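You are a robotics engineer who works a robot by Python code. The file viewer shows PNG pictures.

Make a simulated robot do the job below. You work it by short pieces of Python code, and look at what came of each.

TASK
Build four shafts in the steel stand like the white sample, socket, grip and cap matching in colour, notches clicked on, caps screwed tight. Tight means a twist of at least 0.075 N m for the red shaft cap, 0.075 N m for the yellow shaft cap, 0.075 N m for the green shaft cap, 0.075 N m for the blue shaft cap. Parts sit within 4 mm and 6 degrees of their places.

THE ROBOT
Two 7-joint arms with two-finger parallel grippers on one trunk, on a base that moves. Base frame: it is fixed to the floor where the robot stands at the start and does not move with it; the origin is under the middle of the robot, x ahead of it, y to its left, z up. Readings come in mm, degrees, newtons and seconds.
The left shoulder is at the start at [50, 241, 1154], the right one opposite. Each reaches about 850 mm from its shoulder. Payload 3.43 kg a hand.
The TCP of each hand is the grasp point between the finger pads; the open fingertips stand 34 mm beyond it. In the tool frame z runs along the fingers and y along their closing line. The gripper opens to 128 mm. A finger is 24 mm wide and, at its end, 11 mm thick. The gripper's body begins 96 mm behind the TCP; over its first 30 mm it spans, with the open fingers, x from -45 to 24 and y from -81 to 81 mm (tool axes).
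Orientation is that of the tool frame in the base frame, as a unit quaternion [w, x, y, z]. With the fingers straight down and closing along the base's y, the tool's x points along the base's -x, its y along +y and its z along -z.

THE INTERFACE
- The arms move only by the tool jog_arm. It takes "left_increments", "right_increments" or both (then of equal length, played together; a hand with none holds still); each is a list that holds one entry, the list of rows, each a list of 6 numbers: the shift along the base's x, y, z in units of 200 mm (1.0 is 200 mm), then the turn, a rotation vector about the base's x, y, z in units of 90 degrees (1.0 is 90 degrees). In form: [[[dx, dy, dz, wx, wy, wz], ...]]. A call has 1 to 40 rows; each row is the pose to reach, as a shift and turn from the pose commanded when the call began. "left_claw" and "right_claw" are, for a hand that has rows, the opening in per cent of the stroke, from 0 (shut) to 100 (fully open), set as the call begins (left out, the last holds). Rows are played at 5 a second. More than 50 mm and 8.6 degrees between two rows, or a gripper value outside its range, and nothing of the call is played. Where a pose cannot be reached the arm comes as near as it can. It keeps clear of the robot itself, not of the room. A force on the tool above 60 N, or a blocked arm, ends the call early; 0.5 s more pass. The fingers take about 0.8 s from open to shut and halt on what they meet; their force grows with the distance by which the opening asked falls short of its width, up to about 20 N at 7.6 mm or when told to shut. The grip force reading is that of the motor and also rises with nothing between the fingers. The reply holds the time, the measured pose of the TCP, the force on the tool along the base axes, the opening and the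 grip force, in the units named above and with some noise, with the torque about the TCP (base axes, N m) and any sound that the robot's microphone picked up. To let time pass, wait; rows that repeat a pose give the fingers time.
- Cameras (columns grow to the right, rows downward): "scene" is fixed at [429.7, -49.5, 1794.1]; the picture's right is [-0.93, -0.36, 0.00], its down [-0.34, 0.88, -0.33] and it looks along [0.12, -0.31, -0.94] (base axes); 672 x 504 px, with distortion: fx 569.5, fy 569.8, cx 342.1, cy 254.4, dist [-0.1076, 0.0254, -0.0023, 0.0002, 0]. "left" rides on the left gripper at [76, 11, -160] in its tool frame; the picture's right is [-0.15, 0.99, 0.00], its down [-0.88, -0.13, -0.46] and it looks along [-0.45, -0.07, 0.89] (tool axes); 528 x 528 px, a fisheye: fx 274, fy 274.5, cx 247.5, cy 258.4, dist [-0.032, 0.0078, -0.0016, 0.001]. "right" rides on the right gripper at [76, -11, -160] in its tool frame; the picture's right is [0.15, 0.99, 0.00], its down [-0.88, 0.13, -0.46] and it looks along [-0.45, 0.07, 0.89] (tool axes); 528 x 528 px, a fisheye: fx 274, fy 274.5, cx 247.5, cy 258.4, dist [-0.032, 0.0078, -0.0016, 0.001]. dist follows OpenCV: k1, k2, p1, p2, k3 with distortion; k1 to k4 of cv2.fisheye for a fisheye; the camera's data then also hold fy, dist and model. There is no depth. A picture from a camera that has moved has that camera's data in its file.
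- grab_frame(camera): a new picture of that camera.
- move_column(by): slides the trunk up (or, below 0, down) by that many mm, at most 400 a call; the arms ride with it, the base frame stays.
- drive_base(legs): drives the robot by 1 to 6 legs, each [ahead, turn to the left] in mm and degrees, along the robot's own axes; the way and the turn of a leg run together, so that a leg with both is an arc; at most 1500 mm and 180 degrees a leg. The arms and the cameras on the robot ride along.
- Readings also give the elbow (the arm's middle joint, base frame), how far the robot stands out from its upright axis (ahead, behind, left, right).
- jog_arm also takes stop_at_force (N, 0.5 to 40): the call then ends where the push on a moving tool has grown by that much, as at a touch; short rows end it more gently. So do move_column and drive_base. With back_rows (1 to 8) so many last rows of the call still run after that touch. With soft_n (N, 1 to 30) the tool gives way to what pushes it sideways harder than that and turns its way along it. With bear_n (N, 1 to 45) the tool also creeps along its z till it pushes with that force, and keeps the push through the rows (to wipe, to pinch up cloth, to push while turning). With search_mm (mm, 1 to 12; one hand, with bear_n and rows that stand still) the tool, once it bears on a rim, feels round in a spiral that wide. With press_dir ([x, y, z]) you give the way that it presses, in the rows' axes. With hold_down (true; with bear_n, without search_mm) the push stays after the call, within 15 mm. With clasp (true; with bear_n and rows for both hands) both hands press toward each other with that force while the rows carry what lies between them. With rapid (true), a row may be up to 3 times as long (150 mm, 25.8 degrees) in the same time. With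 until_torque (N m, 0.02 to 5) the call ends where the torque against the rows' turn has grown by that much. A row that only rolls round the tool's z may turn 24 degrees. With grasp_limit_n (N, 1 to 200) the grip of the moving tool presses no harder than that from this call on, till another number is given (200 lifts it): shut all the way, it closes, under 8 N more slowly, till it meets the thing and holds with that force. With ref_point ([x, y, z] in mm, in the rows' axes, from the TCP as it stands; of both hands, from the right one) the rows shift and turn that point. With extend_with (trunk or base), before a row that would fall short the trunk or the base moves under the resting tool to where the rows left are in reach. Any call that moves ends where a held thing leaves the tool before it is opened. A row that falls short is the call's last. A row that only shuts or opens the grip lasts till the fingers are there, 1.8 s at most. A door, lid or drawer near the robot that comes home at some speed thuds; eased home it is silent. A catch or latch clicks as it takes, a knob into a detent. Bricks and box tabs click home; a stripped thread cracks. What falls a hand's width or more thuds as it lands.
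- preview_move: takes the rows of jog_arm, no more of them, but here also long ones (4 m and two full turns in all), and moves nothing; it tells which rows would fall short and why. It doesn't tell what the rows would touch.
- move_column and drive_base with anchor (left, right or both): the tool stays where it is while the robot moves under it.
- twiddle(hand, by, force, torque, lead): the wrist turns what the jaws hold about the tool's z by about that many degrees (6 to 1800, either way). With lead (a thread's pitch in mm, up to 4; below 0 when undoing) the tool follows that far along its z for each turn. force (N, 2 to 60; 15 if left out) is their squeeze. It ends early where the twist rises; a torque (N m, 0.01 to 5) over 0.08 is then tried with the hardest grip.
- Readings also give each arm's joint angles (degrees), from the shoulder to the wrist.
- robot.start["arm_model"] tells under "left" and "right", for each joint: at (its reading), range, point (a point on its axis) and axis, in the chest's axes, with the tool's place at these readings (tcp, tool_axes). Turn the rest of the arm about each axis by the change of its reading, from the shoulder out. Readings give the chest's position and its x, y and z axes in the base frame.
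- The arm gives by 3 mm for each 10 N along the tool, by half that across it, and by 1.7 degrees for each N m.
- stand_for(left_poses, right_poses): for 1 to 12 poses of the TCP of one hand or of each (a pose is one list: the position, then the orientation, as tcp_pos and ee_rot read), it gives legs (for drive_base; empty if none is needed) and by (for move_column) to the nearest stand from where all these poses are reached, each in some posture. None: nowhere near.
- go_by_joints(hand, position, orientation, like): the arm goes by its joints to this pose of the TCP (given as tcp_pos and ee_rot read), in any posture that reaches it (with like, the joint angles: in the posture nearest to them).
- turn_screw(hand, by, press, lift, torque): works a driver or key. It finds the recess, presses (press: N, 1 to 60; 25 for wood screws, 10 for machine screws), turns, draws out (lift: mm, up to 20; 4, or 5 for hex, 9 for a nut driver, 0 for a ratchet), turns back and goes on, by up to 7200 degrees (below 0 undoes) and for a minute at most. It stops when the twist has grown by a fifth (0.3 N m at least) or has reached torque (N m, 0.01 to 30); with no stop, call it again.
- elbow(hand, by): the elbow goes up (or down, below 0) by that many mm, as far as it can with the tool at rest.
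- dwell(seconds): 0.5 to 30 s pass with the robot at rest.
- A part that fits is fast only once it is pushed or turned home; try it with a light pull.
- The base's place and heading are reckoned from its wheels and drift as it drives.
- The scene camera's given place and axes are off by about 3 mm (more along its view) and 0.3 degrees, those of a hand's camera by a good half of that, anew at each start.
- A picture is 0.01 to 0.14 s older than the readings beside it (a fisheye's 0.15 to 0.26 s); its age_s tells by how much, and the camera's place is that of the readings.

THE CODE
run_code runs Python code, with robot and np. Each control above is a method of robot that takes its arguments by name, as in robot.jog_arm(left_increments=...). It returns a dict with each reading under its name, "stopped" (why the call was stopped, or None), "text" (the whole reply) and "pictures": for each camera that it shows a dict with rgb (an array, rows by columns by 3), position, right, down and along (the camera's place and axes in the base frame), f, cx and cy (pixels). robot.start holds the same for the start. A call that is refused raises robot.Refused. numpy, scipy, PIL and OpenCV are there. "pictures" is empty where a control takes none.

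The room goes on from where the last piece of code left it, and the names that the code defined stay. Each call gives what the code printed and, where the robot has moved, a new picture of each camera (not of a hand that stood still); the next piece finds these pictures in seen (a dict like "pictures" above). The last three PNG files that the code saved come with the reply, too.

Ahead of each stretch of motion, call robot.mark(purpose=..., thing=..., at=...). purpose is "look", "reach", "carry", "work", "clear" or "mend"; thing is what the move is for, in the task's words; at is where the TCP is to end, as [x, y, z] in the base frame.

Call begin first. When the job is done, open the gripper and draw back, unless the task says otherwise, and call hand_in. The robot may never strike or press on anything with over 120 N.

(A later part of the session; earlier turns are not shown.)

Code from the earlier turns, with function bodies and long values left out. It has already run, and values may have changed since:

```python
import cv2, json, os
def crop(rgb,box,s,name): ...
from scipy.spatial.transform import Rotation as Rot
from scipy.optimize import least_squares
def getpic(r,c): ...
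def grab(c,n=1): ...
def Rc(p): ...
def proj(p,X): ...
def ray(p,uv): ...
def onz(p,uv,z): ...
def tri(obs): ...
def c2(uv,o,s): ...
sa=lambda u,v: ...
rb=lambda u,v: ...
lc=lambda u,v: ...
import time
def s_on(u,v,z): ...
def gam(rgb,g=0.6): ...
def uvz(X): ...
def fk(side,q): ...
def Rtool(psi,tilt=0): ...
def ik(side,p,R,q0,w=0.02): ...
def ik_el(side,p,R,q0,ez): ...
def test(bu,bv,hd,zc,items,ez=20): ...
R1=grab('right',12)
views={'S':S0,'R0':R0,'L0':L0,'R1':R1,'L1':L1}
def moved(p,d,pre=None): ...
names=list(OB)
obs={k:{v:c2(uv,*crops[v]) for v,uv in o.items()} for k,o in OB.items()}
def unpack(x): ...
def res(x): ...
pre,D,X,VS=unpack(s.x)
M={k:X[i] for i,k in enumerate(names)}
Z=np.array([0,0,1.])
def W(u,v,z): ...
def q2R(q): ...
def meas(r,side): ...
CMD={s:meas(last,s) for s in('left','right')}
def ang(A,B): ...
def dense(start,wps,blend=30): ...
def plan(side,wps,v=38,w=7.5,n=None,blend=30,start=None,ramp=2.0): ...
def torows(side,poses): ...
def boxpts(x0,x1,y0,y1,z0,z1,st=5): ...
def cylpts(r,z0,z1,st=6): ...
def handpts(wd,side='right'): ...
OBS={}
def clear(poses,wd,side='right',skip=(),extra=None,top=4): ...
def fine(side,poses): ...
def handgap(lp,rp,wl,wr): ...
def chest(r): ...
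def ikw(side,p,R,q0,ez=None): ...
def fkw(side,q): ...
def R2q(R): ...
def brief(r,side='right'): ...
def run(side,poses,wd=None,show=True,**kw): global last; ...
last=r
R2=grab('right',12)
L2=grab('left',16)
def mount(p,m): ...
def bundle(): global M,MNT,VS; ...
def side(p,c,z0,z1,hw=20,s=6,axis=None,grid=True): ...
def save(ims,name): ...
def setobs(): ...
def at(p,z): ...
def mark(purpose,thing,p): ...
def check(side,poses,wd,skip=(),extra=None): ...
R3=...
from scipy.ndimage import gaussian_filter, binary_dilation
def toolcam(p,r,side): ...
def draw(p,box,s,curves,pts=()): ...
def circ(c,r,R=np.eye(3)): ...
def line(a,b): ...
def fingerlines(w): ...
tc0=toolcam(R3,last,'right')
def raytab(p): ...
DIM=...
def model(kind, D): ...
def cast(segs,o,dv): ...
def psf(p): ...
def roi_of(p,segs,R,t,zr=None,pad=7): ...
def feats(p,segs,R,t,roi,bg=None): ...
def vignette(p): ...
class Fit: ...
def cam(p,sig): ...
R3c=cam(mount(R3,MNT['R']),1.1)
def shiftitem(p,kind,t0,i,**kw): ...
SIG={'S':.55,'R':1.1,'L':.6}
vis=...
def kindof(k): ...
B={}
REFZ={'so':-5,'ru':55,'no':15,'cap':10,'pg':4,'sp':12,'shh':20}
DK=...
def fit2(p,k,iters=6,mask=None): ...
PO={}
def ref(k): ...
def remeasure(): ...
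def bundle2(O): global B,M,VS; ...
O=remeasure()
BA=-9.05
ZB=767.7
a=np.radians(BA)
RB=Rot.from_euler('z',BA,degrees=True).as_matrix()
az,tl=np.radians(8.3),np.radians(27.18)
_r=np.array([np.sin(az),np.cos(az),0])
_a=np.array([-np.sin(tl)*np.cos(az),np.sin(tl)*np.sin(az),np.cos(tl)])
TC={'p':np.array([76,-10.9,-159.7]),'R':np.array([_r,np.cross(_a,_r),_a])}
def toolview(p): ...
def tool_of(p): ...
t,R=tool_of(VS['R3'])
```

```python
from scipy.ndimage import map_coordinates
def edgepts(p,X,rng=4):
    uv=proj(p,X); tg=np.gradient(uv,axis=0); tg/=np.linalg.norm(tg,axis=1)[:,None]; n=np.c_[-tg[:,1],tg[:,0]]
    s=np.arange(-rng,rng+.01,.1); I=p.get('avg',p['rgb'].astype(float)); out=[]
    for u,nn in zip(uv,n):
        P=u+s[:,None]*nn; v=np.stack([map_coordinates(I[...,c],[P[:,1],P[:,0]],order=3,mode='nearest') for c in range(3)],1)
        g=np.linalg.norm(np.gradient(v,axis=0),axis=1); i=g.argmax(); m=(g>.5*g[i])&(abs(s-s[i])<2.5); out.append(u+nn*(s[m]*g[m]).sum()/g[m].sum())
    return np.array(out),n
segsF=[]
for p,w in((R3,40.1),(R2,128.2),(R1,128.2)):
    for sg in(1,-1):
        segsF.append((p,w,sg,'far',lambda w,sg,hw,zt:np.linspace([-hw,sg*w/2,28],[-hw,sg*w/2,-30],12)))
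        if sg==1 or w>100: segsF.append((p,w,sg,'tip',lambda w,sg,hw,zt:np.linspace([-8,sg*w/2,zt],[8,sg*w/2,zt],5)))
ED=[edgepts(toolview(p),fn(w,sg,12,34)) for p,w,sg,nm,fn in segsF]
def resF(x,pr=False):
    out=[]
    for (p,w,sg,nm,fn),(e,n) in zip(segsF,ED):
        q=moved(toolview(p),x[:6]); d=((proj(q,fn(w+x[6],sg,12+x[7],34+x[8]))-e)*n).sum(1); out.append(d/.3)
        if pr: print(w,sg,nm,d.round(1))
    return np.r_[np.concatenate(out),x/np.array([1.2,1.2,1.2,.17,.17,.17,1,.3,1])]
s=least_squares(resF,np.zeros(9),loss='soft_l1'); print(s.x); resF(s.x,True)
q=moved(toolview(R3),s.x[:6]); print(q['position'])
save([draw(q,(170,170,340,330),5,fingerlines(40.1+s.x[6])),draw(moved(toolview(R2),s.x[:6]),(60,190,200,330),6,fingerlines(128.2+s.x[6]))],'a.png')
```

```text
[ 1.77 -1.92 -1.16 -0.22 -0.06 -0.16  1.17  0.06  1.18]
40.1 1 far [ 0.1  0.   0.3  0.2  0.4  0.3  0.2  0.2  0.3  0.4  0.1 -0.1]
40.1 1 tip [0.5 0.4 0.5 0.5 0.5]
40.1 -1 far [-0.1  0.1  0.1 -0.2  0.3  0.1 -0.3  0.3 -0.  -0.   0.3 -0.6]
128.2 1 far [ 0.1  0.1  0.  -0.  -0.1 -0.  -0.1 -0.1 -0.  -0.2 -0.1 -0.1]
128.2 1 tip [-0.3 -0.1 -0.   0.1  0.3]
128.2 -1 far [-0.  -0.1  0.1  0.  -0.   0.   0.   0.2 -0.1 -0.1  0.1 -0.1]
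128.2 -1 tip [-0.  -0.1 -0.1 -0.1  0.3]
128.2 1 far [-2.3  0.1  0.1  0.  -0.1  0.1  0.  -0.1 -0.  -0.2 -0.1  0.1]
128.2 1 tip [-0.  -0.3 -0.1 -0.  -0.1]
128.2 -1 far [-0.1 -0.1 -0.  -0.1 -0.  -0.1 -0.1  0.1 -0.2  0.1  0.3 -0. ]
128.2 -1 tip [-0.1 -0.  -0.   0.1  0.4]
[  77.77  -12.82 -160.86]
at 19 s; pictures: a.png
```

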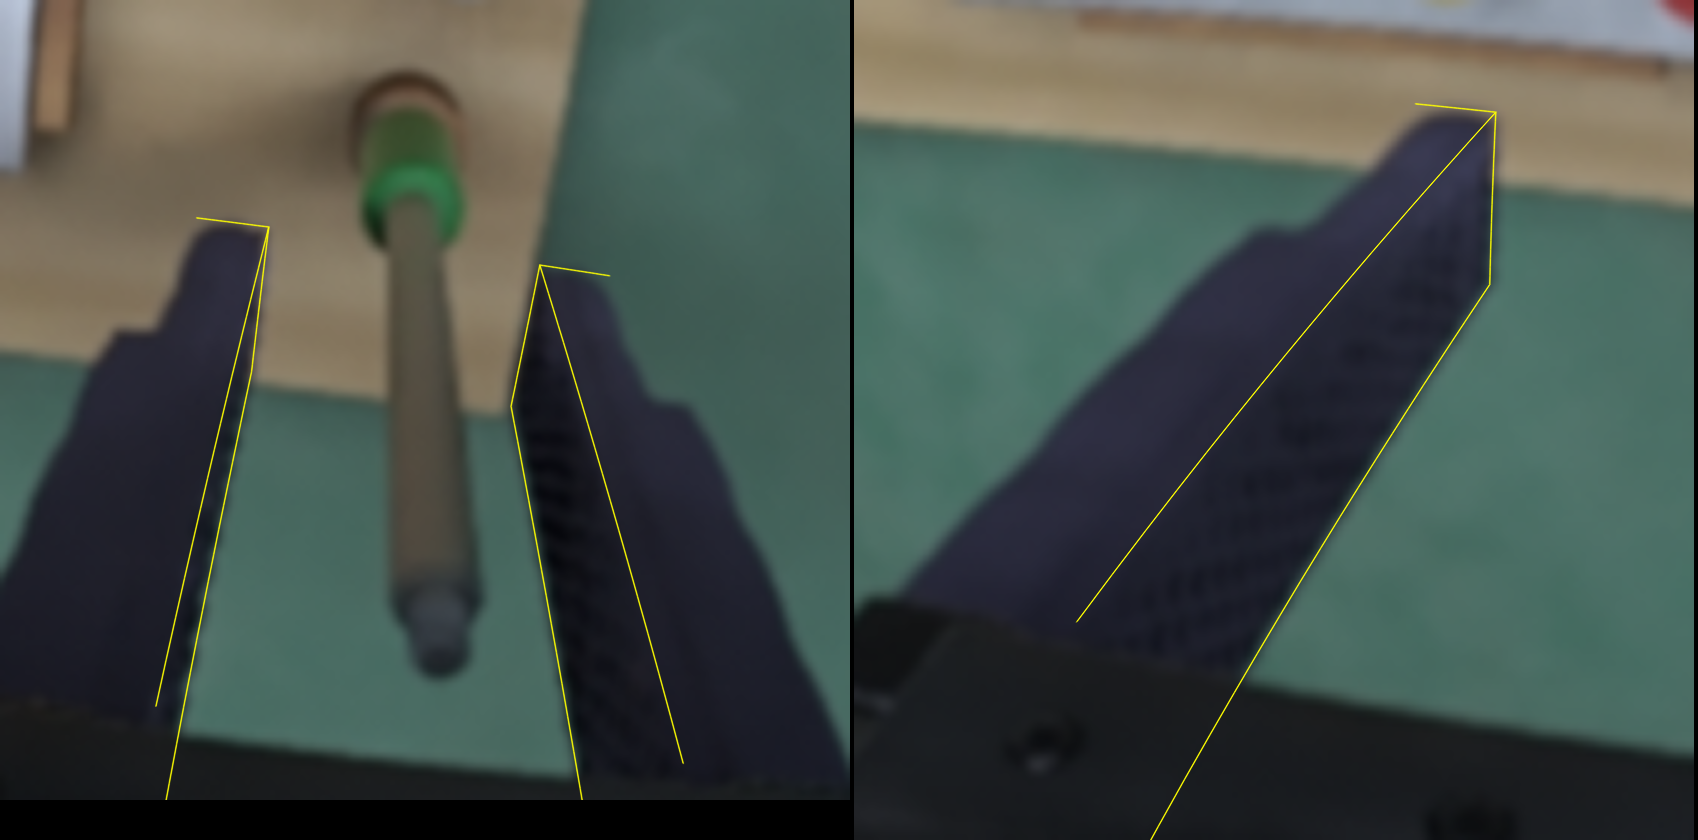

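```python
TC={'p':q['position'].copy(),'R':Rc(q)}
t,R=tool_of(VS['R3']); print(t,t-last['right_tcp_pos'],t-CMD['right'][0],np.degrees(Rot.from_matrix(R@CMD['right'][1].T).as_rotvec()))
print('rod in tool',R.T@(B['gr_g']-t),R.T@(M['sh_g']-t))
# take the measured true pose as the commanded one from here on (only differences are sent)
CMD['right']=(t,R)
g=at((B['gr_g']+M['sh_g'])/2,t[2]); Rg=Rtool(BA)
print(g-t)
mark('reach','green shaft',g)
r=run('right',[(g,Rg)]*4,wd=0)
```

```text
[ 664.66 -250.37  911.54] [ 1.56 -2.07 -1.06] [ 3.64 -2.64 -0.46] [-0.09  0.03  0.2 ]
rod in tool [  4.26   3.17 120.84] [  5.     3.08 -58.58]
[-4.1   3.76  0.  ]
t 19.4 stopped None | pos [ 659.2 -244.   911.7] -cmd [-1.36  2.61  0.16] rot err [ 0.11 -0.12 -0.24] | F [-0.4, 0.8, 0.2] T [-0.05, -0.01, 0.0] w 8.8 g 20.3
   q [83.2, 8.4, -90.9, 57.8, -94.7, 84.8, -121.8] elbow [447.8, -458.8, 1175.6] chest [94.5, -185.5, 1216.2]
   > right joints allow a turn about the tool's z of: [290.0, -50.0]
at 19 s; pictures: scene, right
```

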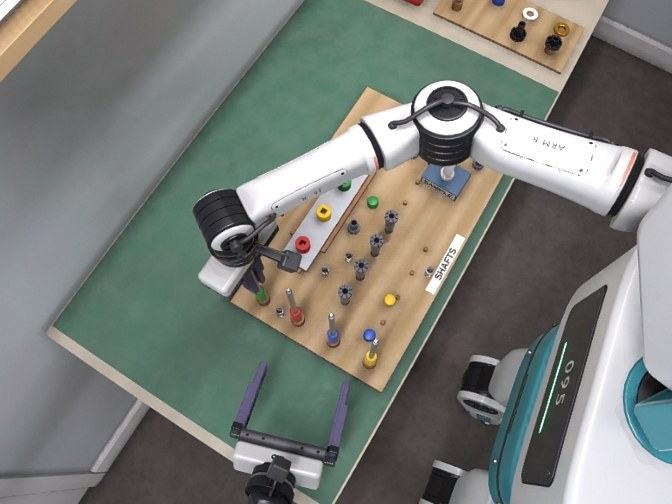

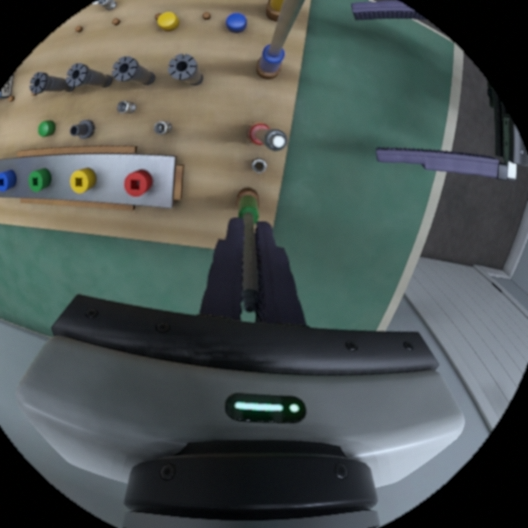

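```python
R4=grab('right',8); L4=grab('left',8)
p0,R0_=CMD['right']
mark('carry','green shaft',at(B['so_g'],922))
r=run('right',plan('right',[(p0+[0,0,62],R0_)],v=22))
R5=grab('right',8); L5=grab('left',24)
OBSV=lambda L:dict(VS['L2'],rgb=L['rgb'],avg=L['avg'],sig=.6)
save([side(OBSV(L5),B['gr_g'],760,910,22,8),side(OBSV(L4),B['gr_g'],760,910,22,8)],'a.png'); crop(R5['rgb'],(210,150,290,260),9,'b.png')
```

```text
t 20.9 stopped None | pos [ 655.1 -244.8  974.7] -cmd [-5.46  1.81  1.16] rot err [ 0.11 -0.12 -0.24] | F [0.2, 0.4, -0.7] T [-0.05, 0.0, 0.02] w 8.8 g 20.3
   q [88.7, 9.8, -88.4, 61.1, -91.8, 90.5, -120.2] elbow [449.6, -463.3, 1208.5] chest [94.6, -185.4, 1216.2]
   > right joints allow a turn about the tool's z of: [290.0, -50.0]
at 21 s; pictures: scene, right, a.png, b.png
```

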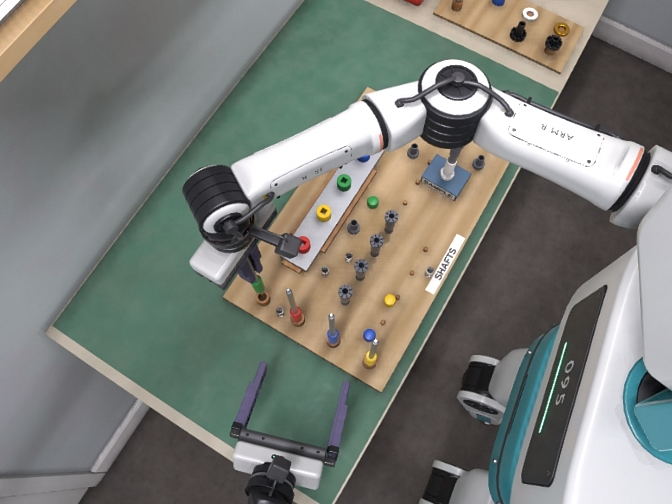

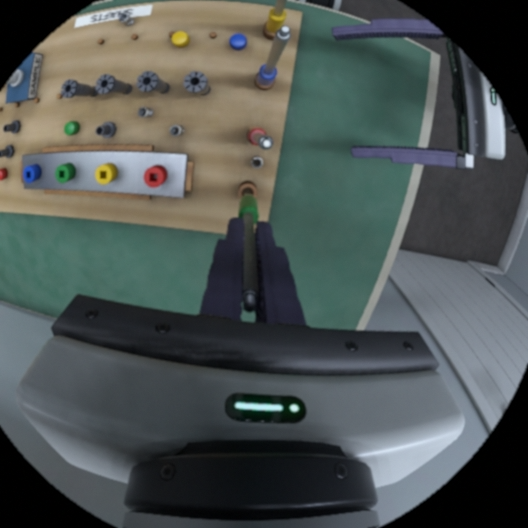

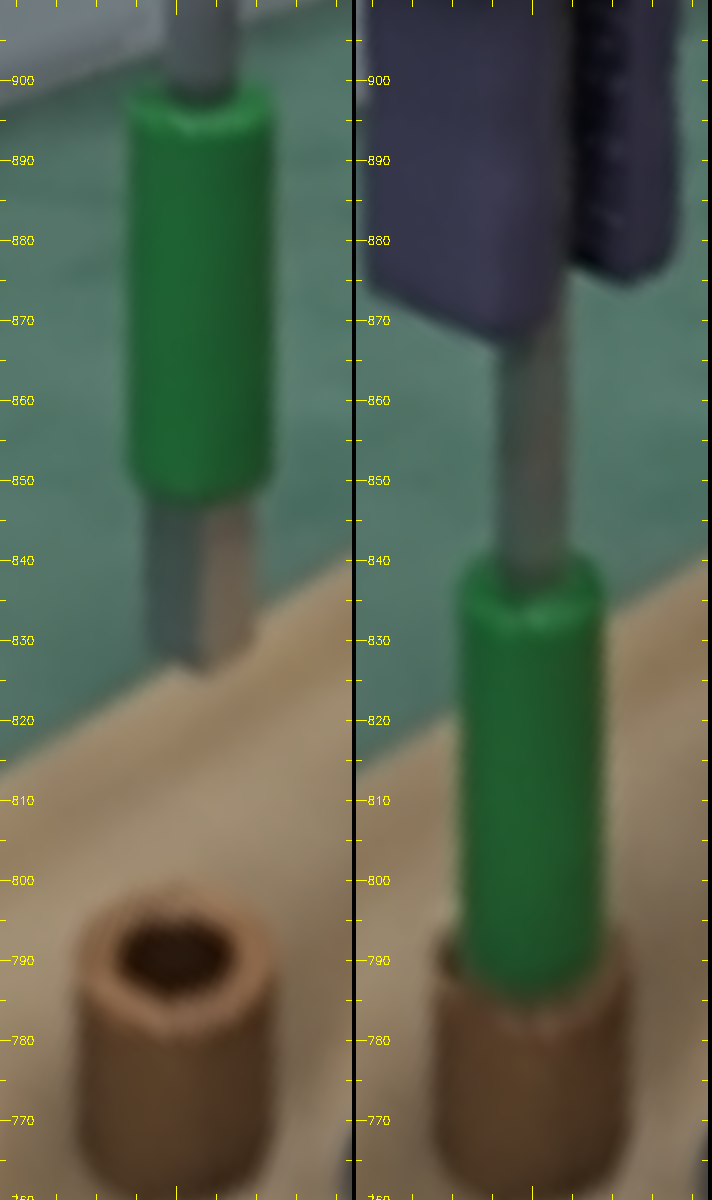

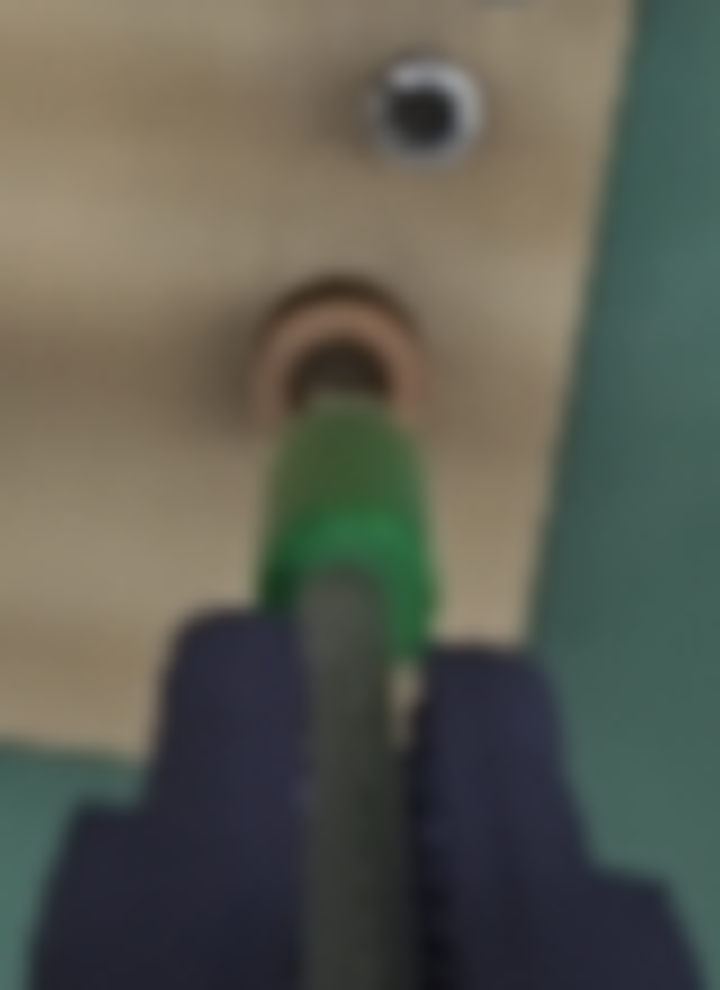

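```python
print([ (p['position'],p['age_s']) for p in (r['pictures'].get('right',R5),R5)], r['pictures'].keys())
LM={k for k in B if k[:2] in('so','ru','no','ca','pg')}
def fingermask(p,wd,grow=3):
    m=np.zeros(p['rgb'].shape[:2],np.uint8); tv=toolview(p)
    for sg in(1,-1):
        for z0,z1,t0,t1 in((35,0,11,14),(0,-96,19,28)):
            uv=proj(tv,np.array([[x,sg*(wd/2+y),z] for x in(-12,12) for z,th in((z0,t0),((z0+z1)/2,(t0+t1)/2),(z1,t1)) for y in(0,th)]))
            cv2.fillConvexPoly(m,cv2.convexHull(uv.astype(np.int32)),1)
    uv=proj(tv,line([24,-90,-96],[24,90,-96])); cv2.fillPoly(m,[np.vstack([uv,[[528,uv[-1,1]],[528,528],[0,528],[0,uv[0,1]]]]).astype(np.int32)],1)
    return binary_dilation(m,iterations=grow) if grow else m>0
def predicted(p,pose):
    q=dict(p); t,R=pose; q['position']=t+R@TC['p']; q['right'],q['down'],q['along']=TC['R']@R.T; q['sig']=1.1; return q
OFF=np.array([1.56,-2.07,-1.06])   # true minus reading
def locate(p,r,wd,extra_mask=None,skip=(),verbose=True,use=None):
    t,R=meas(r,'right'); q0=predicted(p,(t+OFF,R)); q=q0
    mk=fingermask(p,wd); 
    if extra_mask is not None: mk=mk|extra_mask
    for rep in range(2):
        P=[];UV=[];SG=[];ks=[]
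        for k in sorted(use or LM):
            if k in skip: continue
            X=B[k]+ref(k); uv=proj(q,X)[0]; d=np.linalg.norm(X-q['position'])
            if not(12<uv[0]<515 and 12<uv[1]<515) or np.hypot(uv[0]-247.5,uv[1]-258.4)>268: continue
            e=np.clip(proj(q,B[k]+np.array([[0,0,0],ref(k)*1.25]))).astype(int) if False else np.clip(proj(q,B[k]+np.array([[0,0,0],ref(k)*1.25])),0,527).astype(int)
            if mk[e[:,1],e[:,0]].any(): continue
            Xf,f=fit2(q,k,mask=mk)
            if not f.rms or f.rms[0]>9: continue
            P.append(X);UV.append(proj(q,Xf+ref(k))[0]);SG.append({'pg':.3,'so':.12}.get(k[:2],.2)*max(1,f.rms[0]/4)*max(1,300/d));ks.append(k)
        P=np.array(P);UV=np.array(UV);SG=np.array(SG)[:,None]
        s=least_squares(lambda x:np.r_[((proj(moved(q0,x),P)-UV)/SG).ravel(),x/np.array([2,2,2,.15,.15,.15])],np.zeros(6),loss='soft_l1')
        q=moved(q0,s.x)
        if np.abs(proj(q,P)-proj(q0,P)).max()<1.5: break
    t2,R2_=tool_of(q)
    if verbose: print('located',len(P),'rms %.2f'%np.sqrt(np.mean((proj(q,P)-UV)**2)),'true',t2,'true-read',t2-t,'true-cmd',t2-CMD['right'][0],'rot-cmd',np.degrees(Rot.from_matrix(R2_@CMD['right'][1].T).as_rotvec()))
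    return q
q5=locate(R5,last,8.8)
def pose6(x): return (Rot.from_rotvec(np.radians([x[3],x[4],0]))*Rot.from_euler('z',BA+x[5],degrees=True)).as_matrix(),np.array(x[:3])
DIM.update(gr_h=46.,rod_z=169.5,tip=179.6,sq_h=22.,sq=9.7,rod_r=4.6)
t5,Rt5=tool_of(q5)
x0=np.r_[t5[:2],790.7+63,0,0,0]
its=[dict(p=OBSV(L5),kind='shq',pose=pose6,zr=(-30,75)),dict(p=q5,kind='shq',pose=pose6,zr=(10,70),mask=fingermask(R5,8.8,1)),dict(p=q5,kind='shq',pose=pose6,zr=(120,185),mask=fingermask(R5,11,0),band=2)]
f=Fit(its,x0,[.25,.25,.3,.2,.2,2.5],['sq','sq_h','gr_h'],prior=[3,3,3,.7,.7,30]); print(f.solve(10),f.sd,f.rms); save(f.pics(6),'a.png')
```

```text
[(array([ 579.1, -244.3, 1135. ]), 0.178), (array([ 579.1, -244.3, 1135. ]), 0.178)] dict_keys([])
located 16 rms 0.09 true [ 656.4  -246.59  973.86] true-read [ 1.3  -1.79 -0.84] true-cmd [-4.15  0.02  0.32] rot-cmd [ 0.04 -0.07 -0.3 ]
[ 657.22 -246.41  852.43    0.11   -0.29    1.76   10.42   22.33   45.63] [0.07 0.06 0.14 0.03 0.05 1.47 0.16 0.37 0.22] [np.float64(3.8), np.float64(2.4), np.float64(2.7)]
at 21 s; pictures: a.png
```

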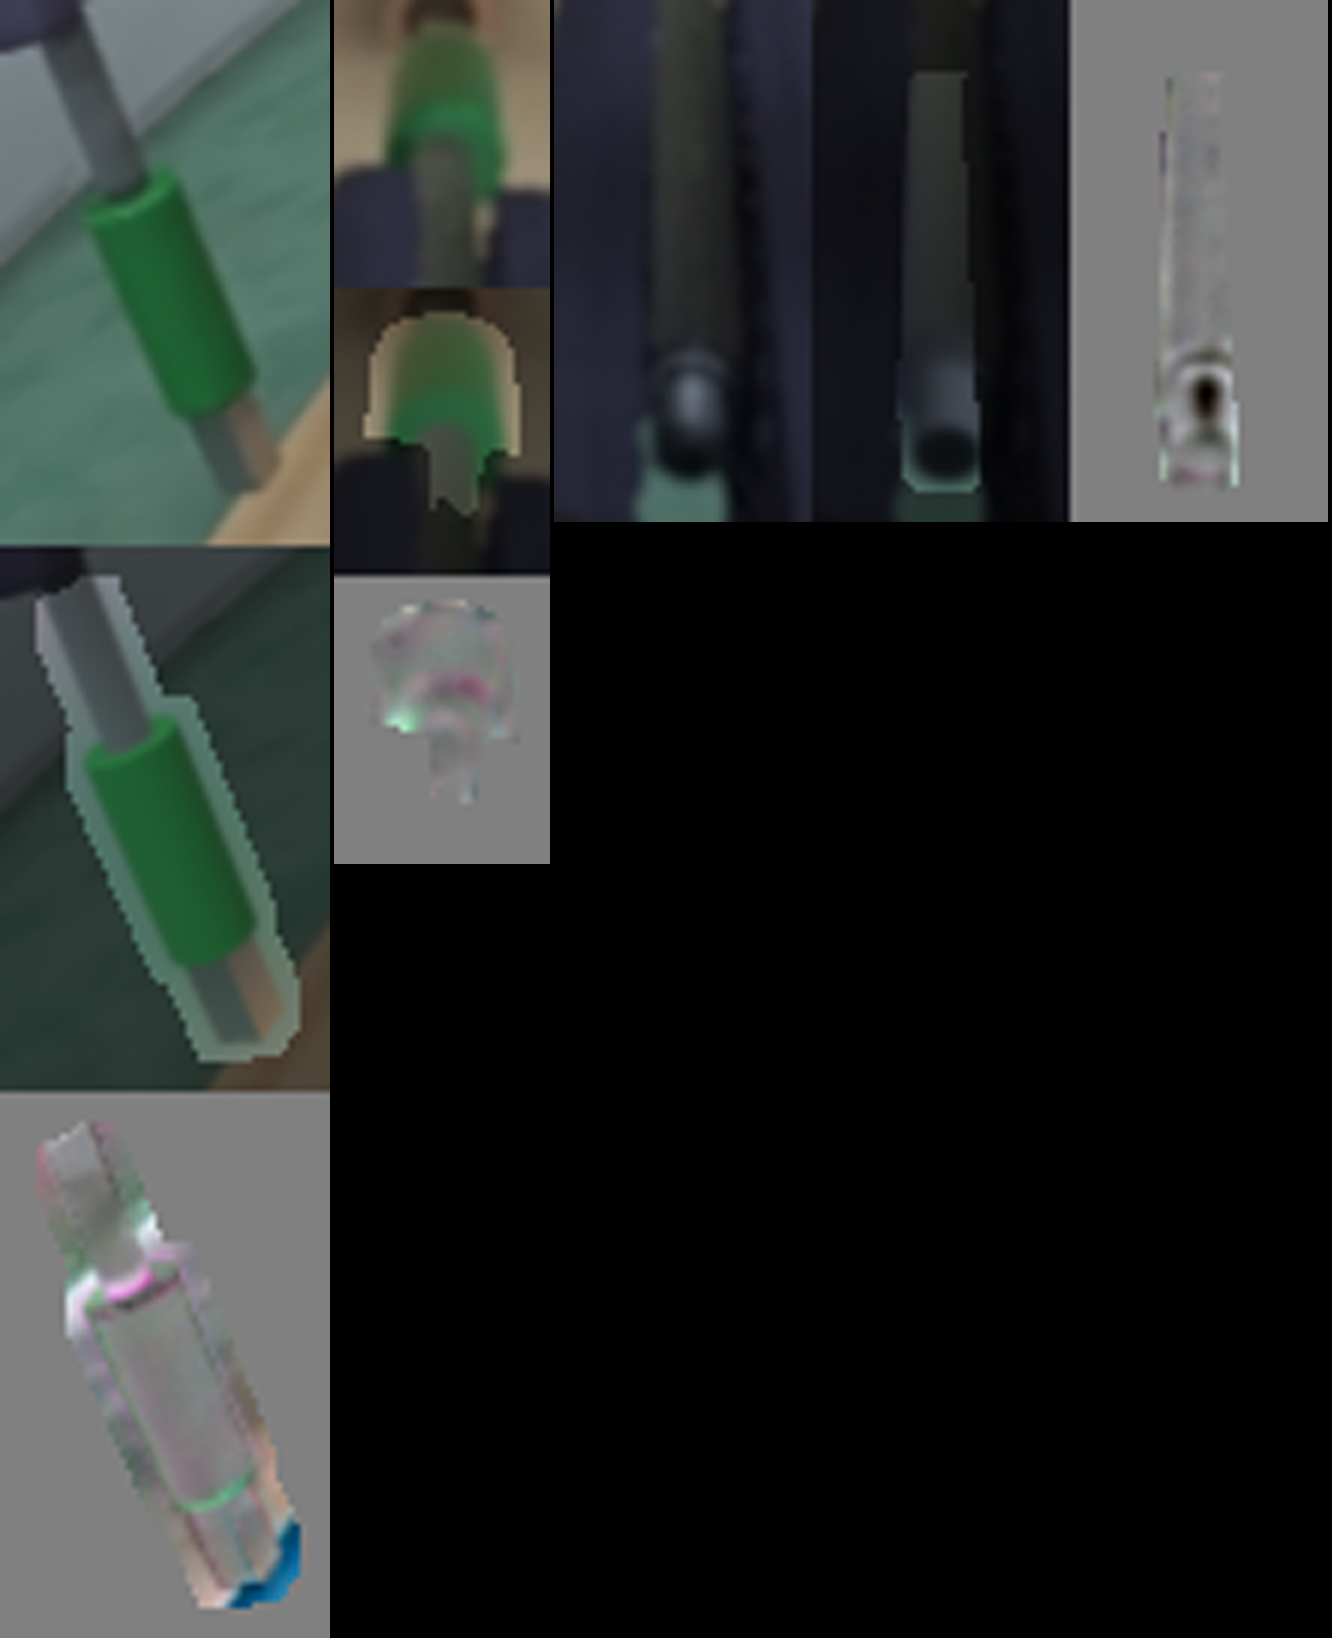

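```python
DIM.update(sq=10.1,sq_h=22.,gr_h=45.7)
Rs,ts=pose6(f.x); 
HELD=(Rt5.T@Rs,Rt5.T@(ts-t5)); print('in hand',HELD[1],HELD[0][:,2])
def toolfor(tobj,Robj):
    Rt=Robj@HELD[0].T; return tobj-Rt@HELD[1],Rt
def heldpts(kind):
    P=[]
    for sg in model(kind,DIM):
        if sg[0]=='box': P.append(cylpts(7,sg[2],sg[3],4))
        else: P.append(cylpts(max(sg[0],sg[2]),sg[1],sg[3],5))
    return np.vstack(P)@HELD[0].T+HELD[1]
CMD['right']=(t5,Rt5)
OBS['ho_g']=[OBS.pop('sh_g')[2]]
tg,Rg=toolfor(B['so_g']+[0,0,22+6],Rtool(BA+.5)@np.diag([-1,1,-1.])); print(tg)
ps=plan('right',[(tg+[0,0,22],Rg,18),(tg,Rg)],v=36)
if check('right',ps,9,extra=heldpts('shq')):
    r=run('right',ps)
    R6=grab('right',8); L6=grab('left',24); q6=locate(R6,last,8.8,skip=('so_g',))
    save([side(OBSV(L6),B['so_g'],770,910,22,8)],'a.png'); crop(R6['rgb'],(210,150,290,260),9,'b.png')
```

```text
in hand [ -0.63   0.21 121.43] [ 0. -0. -1.]
[ 607.86 -514.52  950.14]
10 rows [(('so_g', 'held'), (6.7, 29)), (('so_y', 'held'), (29.1, 20)), (('so_r', 'held'), (29.5, 14)), (('ho_g', 'held'), (41.3, 2))]
every row is in reach
t 23.3 stopped None | pos [ 608.9 -513.3  949.9] -cmd [ 1.04  1.22 -0.24] rot err [-0.02  0.13  0.4 ] | F [-0.2, -0.7, -0.9] T [-0.01, -0.01, 0.0] w 8.8 g 19.8
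   q [86.3, 51.0, -89.6, 84.6, -92.0, 87.6, -137.0] elbow [347.6, -656.2, 1199.9] chest [94.6, -185.5, 1215.8]
   > right joints allow a turn about the tool's z of: [310.0, -30.0]
located 20 rms 0.30 true [ 609.73 -514.9   949.42] true-read [ 0.83 -1.6  -0.48] true-cmd [ 1.88 -0.38 -0.72] rot-cmd [-0.03  0.1   0.27]
at 23 s; pictures: scene, right, a.png, b.png
```

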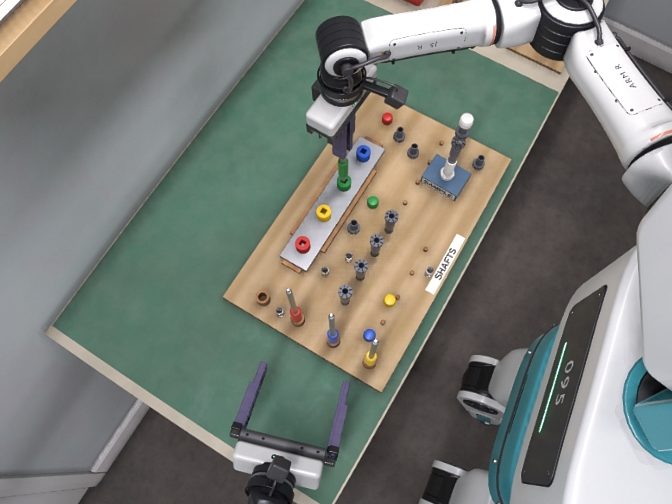

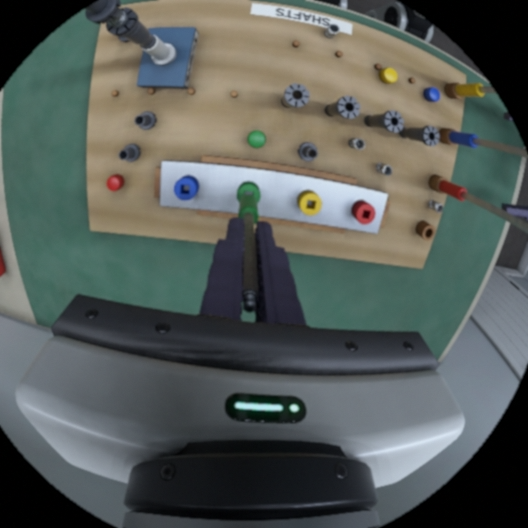

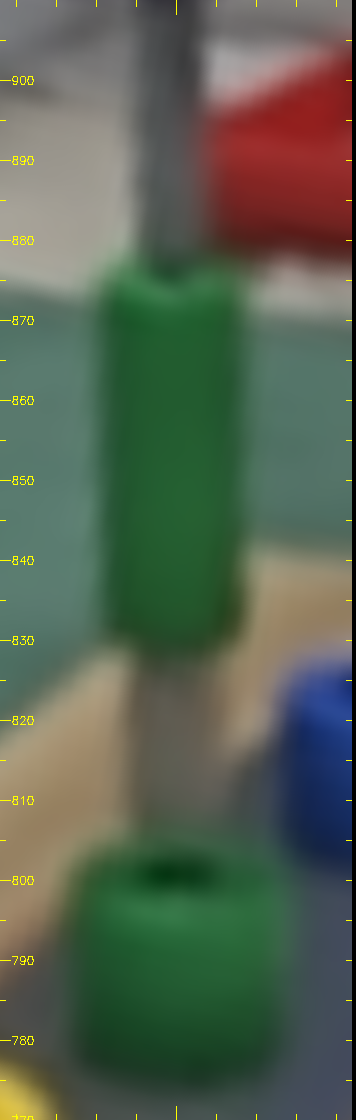

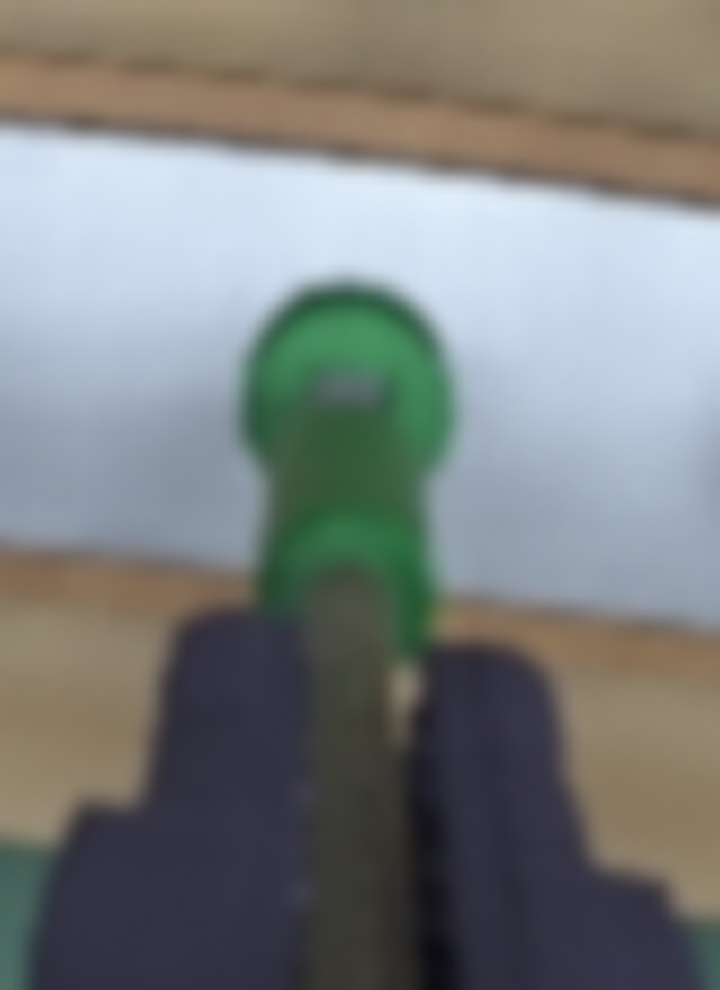

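```python
def addview(v,p,q,wd,keys=None,skip=(),extra_mask=None):
    mk=fingermask(p,wd); ks=[]
    if extra_mask is not None: mk=mk|extra_mask
    for k in sorted(keys or (LM|{k for k in B if k[:2]=='sp' and k in OBS})):
        if k in skip: continue
        X=B[k]+ref(k); uv=proj(q,X)[0]
        if not(12<uv[0]<515 and 12<uv[1]<515) or np.hypot(uv[0]-247.5,uv[1]-258.4)>268: continue
        e=np.clip(proj(q,B[k]+np.array([[0,0,0],ref(k)*1.25])),0,527).astype(int)
        if mk[e[:,1],e[:,0]].any(): continue
        Xf,f=fit2(q,k,mask=mk)
        if f.rms and f.rms[0]<(14 if k[:2]=='sp' else 8): O[v,k]=proj(q,Xf+ref(k))[0]; ks.append(k)
    views[v]=p; vis[v]=' '.join(ks); VS[v]=q
addview('R5',R5,q5,8.8); addview('R6',R6,q6,8.8,skip=('so_g',))
print({k:(O['R6',k]-proj(q6,B[k]+ref(k))[0]).round(1).tolist() for k in vis['R6'].split()})
old={k:v.copy() for k,v in B.items()}
MN2=bundle2(O); print({k:(B[k]-old[k]).round(1).tolist() for k in sorted(B)})
```

```text
{'cap_b': [-0.4, 0.1], 'cap_g': [-0.8, -0.1], 'cap_r': [0.2, -0.1], 'cap_y': [0.1, -0.1], 'noA': [-1.8, 0.1], 'noB': [0.2, -0.1], 'noC': [-0.1, 0.1], 'noD': [-0.1, -0.0], 'pg0': [0.2, 0.4], 'pg2': [0.2, 0.1], 'pg3': [0.4, -0.1], 'pg4': [0.2, -0.2], 'pg7': [0.0, 0.2], 'ru0': [-0.0, -0.0], 'ru1': [-0.3, -0.0], 'ru2': [-0.3, -0.1], 'ru3': [-0.1, -0.2], 'so_b': [0.0, 0.1], 'so_r': [0.0, 0.0], 'so_y': [0.0, 0.0], 'spA': [0.1, 0.1], 'spB': [0.6, 0.0], 'spC': [0.7, 0.0], 'spD': [0.8, 0.1]}
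[0.76 2.03 0.47] {'R': array([-1.41,  0.22, -0.71,  0.01,  0.03,  0.02]), 'L': array([ 0.57,  0.11,  0.28, -0.07,  0.09, -0.01]), 'S': array([0., 0., 0., 0., 0., 0.])}
{'S': [-1.22, -1.22, -6.76, -0.08, 0.01, 0.16], 'R0': [0.73, -0.19, 0.73, 0.05, 0.18, -0.11], 'L0': [-0.39, 0.5, 0.21, 0.06, 0.08, -0.04], 'R1': [0.61, 0.27, 0.19, -0.1, -0.04, 0.11], 'L1': [0.54, 1.02, -1.08, -0.08, -0.1, 0.06], 'R2': [-0.22, -0.07, 0.28, -0.01, 0.08, -0.11], 'L2': [0.2, 0.65, -0.22, 0.08, 0.1, -0.07], 'R3': [0.16, -0.53, 0.67, -0.11, -0.04, 0.02], 'R5': [-0.58, -0.4, -1.2, 0.06, -0.08, 0.1], 'R6': [-0.75, -0.87, 0.28, 0.14, -0.05, -0.01]}
{'S': 0.23, 'R0': 0.2, 'L0': 0.31, 'R1': 0.22, 'L1': 0.11, 'R2': 0.2, 'L2': 0.27, 'R3': 0.28, 'R5': 0.09, 'R6': 0.26}
{'cap_b': [0.3, 0.3, 0.3], 'cap_g': [0.2, 0.3, 0.3], 'cap_r': [0.2, 0.8, 0.3], 'cap_y': [0.2, 0.4, 0.3], 'gr_b': [0.2, 0.3, 0.3], 'gr_g': [0.1, 0.3, 0.3], 'gr_r': [0.2, 0.3, 0.3], 'gr_y': [0.2, 0.3, 0.3], 'noA': [0.4, 0.2, 0.5], 'noB': [0.1, 0.6, 0.5], 'noC': [0.3, 0.6, 0.5], 'noD': [0.2, 0.6, 0.5], 'pg0': [0.3, 0.3, 0.6], 'pg2': [0.3, 0.5, 0.6], 'pg3': [0.3, 0.6, 0.6], 'pg4': [0.2, 0.7, 0.6], 'pg7': [0.4, 0.8, 0.6], 'ru0': [0.3, 0.4, 0.2], 'ru1': [0.2, 0.3, 0.2], 'ru2': [0.2, 0.3, 0.2], 'ru3': [0.2, 0.3, 0.2], 'so_b': [0.2, 0.6, 0.4], 'so_g': [0.1, 0.5, 0.4], 'so_r': [0.1, 0.4, 0.4], 'so_y': [0.1, 0.5, 0.4], 'spA': [0.6, 0.5, 0.7], 'spB': [0.2, 0.7, 1.4], 'spC': [0.0, 0.7, 1.4], 'spD': [0.0, 0.3, 1.4]}
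at 23 s; pictures: none, as the robot has not moved
```

```python
O.pop(('R6','noA')); O.pop(('R6','cap_g')); ZB=768.0
for k in B:
    if k in M: M[k]=at(B[k],M[k][2])
def lateral(L,kind,t0,R=None,zr=None,**kw):
    p=OBSV(L); d=t0-p['position']; d[2]=0; d/=np.linalg.norm(d); e=np.cross(d,Z); R=RB if R is None else R
    it=dict(p=p,kind=kind,pose=lambda x:(R,t0+x[0]*e+x[1]*Z),zr=zr,**kw); f=Fit([it],[0,0],[.35,.4],prior=[3,3]); f.solve(8); return f,e
q5=VS['R5']; t5,Rt5=tool_of(q5)
its=[dict(p=OBSV(L5),kind='shq',pose=pose6,zr=(-18,60),bg=L2['avg']),dict(p=cam(q5,1.1),kind='shq',pose=pose6,zr=(10,70),mask=fingermask(R5,8.8,1)),dict(p=cam(q5,1.1),kind='shq',pose=pose6,zr=(150,185),mask=fingermask(R5,11,0),band=2)]
its[0].pop('bg')
f=Fit(its,np.r_[t5[:2],853,0,0,0],[.25,.25,.3,.2,.2,2.5],prior=[3,3,3,.5,.5,30]); print(f.solve(10),f.sd,f.rms)
Rs,ts=pose6(f.x); HELD=(Rt5.T@Rs,Rt5.T@(ts-t5)); print('in hand',HELD[1],HELD[0][:,2])
q6=cam(VS['R6'],1.1); t6,Rt6=tool_of(q6); ts=t6+Rt6@HELD[1]; Rs=Rt6@HELD[0]
print('foot - socket (hand cam)',ts-22*Rs[:,2]-B['so_g'],'axis',Rs[:,2]*57.3)
fa,e=lateral(L6,'shq',ts,Rs,zr=(2,44),bg=L2['avg']); fb,e=lateral(L6,'so',B['so_g']); fc,e=lateral(L2,'so',B['so_g']); print(e,fa.x,fa.rms,fb.x,fb.rms,fc.x)
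it=dict(p=OBSV(L6),kind='shq',pose=lambda x:(Rs@Rot.from_euler('z',x[0],degrees=True).as_matrix(),ts+(fa.x[0]+x[1])*e),zr=(-15,30),bg=L2['avg'])
fy=Fit([it],[0,0],[3,.3],prior=[20,1]); print(fy.solve(8),fy.sd)
save(fa.pics(8)+fb.pics(8)+fy.pics(8),'a.png')
```

```text
[ 657.26 -246.07  852.86    0.11   -0.27   -1.64] [0.06 0.07 0.1  0.04 0.04 1.3 ] [np.float64(2.8), np.float64(2.5), np.float64(3.5)]
in hand [ -0.31   0.19 120.74] [ 0.01 -0.   -1.  ]
foot - socket (hand cam) [ 1.44 -0.39  5.59] axis [ 0.03 -0.02 57.3 ]
[-0.98 -0.22  0.  ] [1.02 1.64] [np.float64(2.5)] [ 0.07 -0.38] [np.float64(4.5)] [-0.06 -0.37]
[9.47 0.01] [2.23 0.07]
at 23 s; pictures: a.png
```

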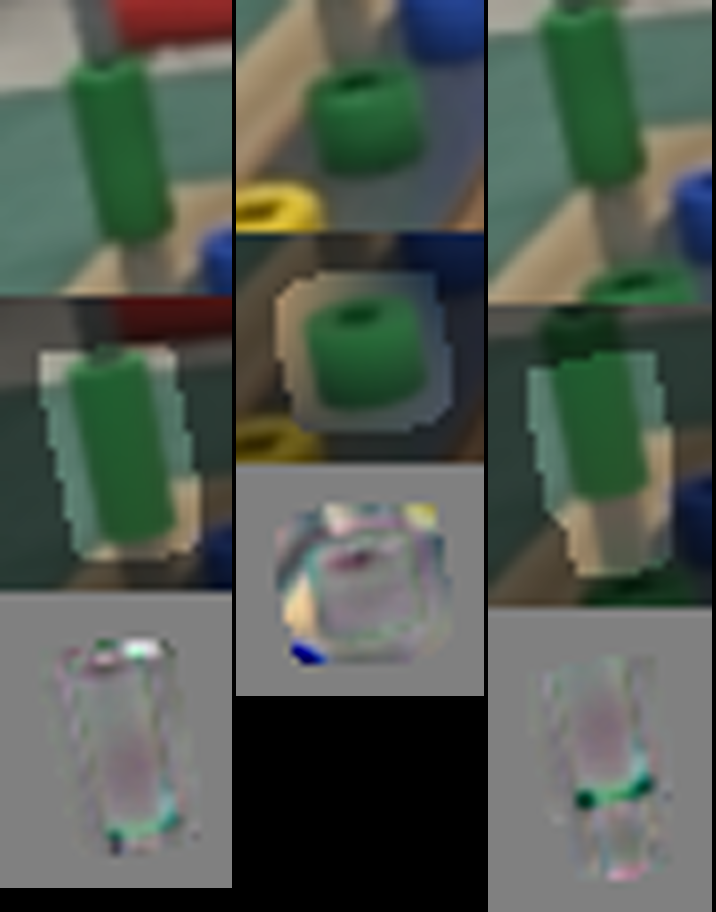

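```python
its=[dict(p=OBSV(L6),kind='shq',pose=pose6,zr=(2,60),bg=L2['avg']),dict(p=q6,kind='shq',pose=pose6,zr=(10,70),mask=fingermask(R6,8.8,1)|(np.mgrid[:528,:528][0]<204)),dict(p=q6,kind='shq',pose=pose6,zr=(150,185),mask=fingermask(R6,11,0),band=2)]
f=Fit(its,np.r_[ts,0,0,0],[.25,.25,.3,.2,.2,2.5],prior=[3,3,3,.4,.4,.1]); print(f.solve(10),f.sd,f.rms); save(f.pics(7),'a.png')
Rs,ts=pose6(f.x); print('foot - socket',ts-22*Rs[:,2]-B['so_g'],'in hand',Rt6.T@(ts-t6),Rt6.T@Rs[:,2]*57.3)
print('yaw of tool',Rot.from_matrix(Rt6@Rtool(BA).T).as_rotvec()*57.3)
```

```text
[ 608.63 -514.39  830.38    0.01    0.02    0.  ] [0.07 0.08 0.18 0.04 0.07 0.1 ] [np.float64(2.6), np.float64(3.4), np.float64(3.3)]
foot - socket [ 0.43 -0.37  7.25] in hand [  0.71   0.02 119.09] [  0.32  -0.18 -57.3 ]
yaw of tool [-0.11  0.36 -1.29]
at 23 s; pictures: a.png
```

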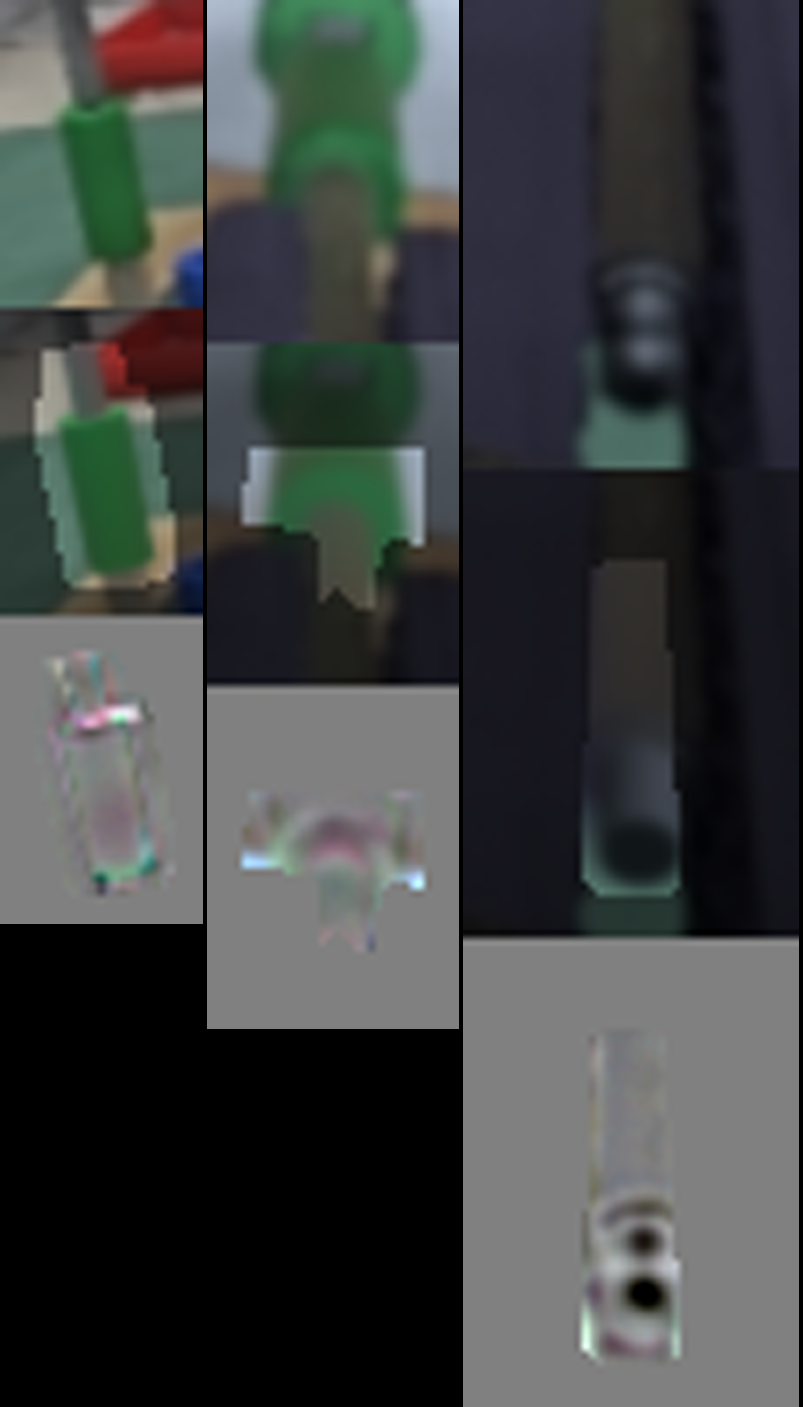

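```python
CMD['right']=(t6,Rt6)
Rn=Rot.from_euler('z',1.2,degrees=True).as_matrix()@Rt6; p1=t6+[-.7,.37,0]
rows=[(p1+[0,0,-z],Rn) for z in(1,3,5,7,9,11,14,18,22,26,29,31,33)]
mark('carry','green shaft',rows[-2][0])
r=run('right',rows,stop_at_force=4)
L7=grab('left',12); save([side(OBSV(L7),B['so_g'],770,910,22,8)],'a.png')
```

```text
t 26.2 stopped stopped in row 12 (right hand): the force on the tool changed by as much as was asked; the commanded pose now lies on the row's line, as far along as the tool got | pos [ 607.6 -510.9  925.1] -cmd [-1.77  3.05  8.64] rot err [ 0.02 -0.12 -0.15] | F [-0.1, -0.3, 0.9] T [-0.12, -0.04, -0.01] w 8.8 g 20.2
   q [83.7, 50.8, -90.3, 84.7, -93.5, 84.8, -137.5] elbow [347.3, -657.7, 1191.4] chest [93.2, -184.0, 1213.7]
   > right joints allow a turn about the tool's z of: [310.0, -30.0]
   > stopped in row 12 (right hand): the force on the tool changed by as much as was asked; the commanded pose now lies on the row's line, as far along as the tool got
at 26 s; pictures: scene, right, a.png
```

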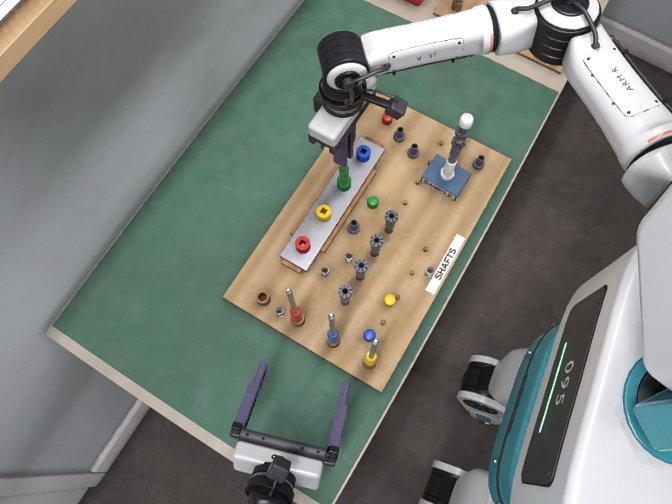

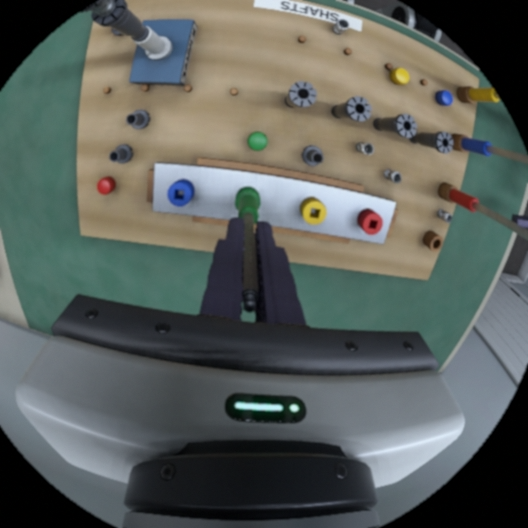

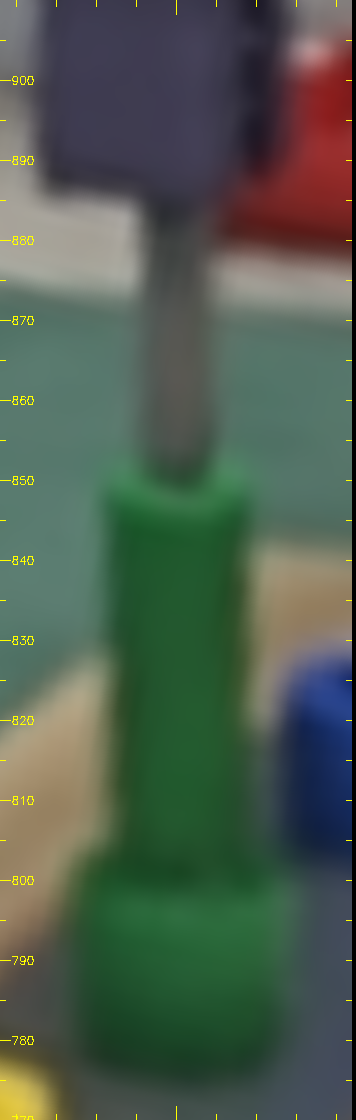

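```python
R7=grab('right',8); CMD['right']=(np.array(last['right_tcp_pos'])+OFF,CMD['right'][1]); q7=locate(R7,last,8.8,skip=('so_g','noA','cap_g'))
print(tool_of(q7)[0]-t6, L7['position']-L2['position'],L6['position']-L2['position'])
for L,t0 in((L7,B['so_g']+[0,0,2]),(L6,B['so_g']+[0,0,29]),(L2,at(M['sample'],802)),(L2,B['gr_r']),(L2,B['gr_g'])):
    fa,e=lateral(L,'sh',t0,zr=(30,58)); print(t0[2]+fa.x[1],fa.x,fa.rms)
fb,e=lateral(L7,'so',B['so_y']); fc,e=lateral(L2,'so',B['so_y']); print(fb.x,fc.x)
save([side(OBSV(L7),B['so_g'],775,870,22,10),side(OBSV(L7),M['sample'],775,870,22,10),side(q7,M['sample'],775,870,22,10)],'a.png')
```

```text
located 18 rms 0.14 true [ 608.59 -513.07  923.59] true-read [ 0.99 -2.17 -1.51] true-cmd [-0.57 -0.1  -0.45] rot-cmd [-0.13  0.03 -0.05]
[ -1.48   1.25 -25.87] [-0.2 -0.   0.1] [-0.  0.  0.]
803.5673436797155 [0.16 0.44] [np.float64(3.2)]
829.5117150797107 [-0.41 -0.62] [np.float64(6.8)]
802.8183052247934 [-0.08  0.82] [np.float64(6.8)]
791.4725227565953 [0.02 0.43] [np.float64(4.6)]
791.3959128492477 [-0.13  0.36] [np.float64(3.4)]
[0.23 0.48] [0.04 0.15]
at 26 s; pictures: a.png
```

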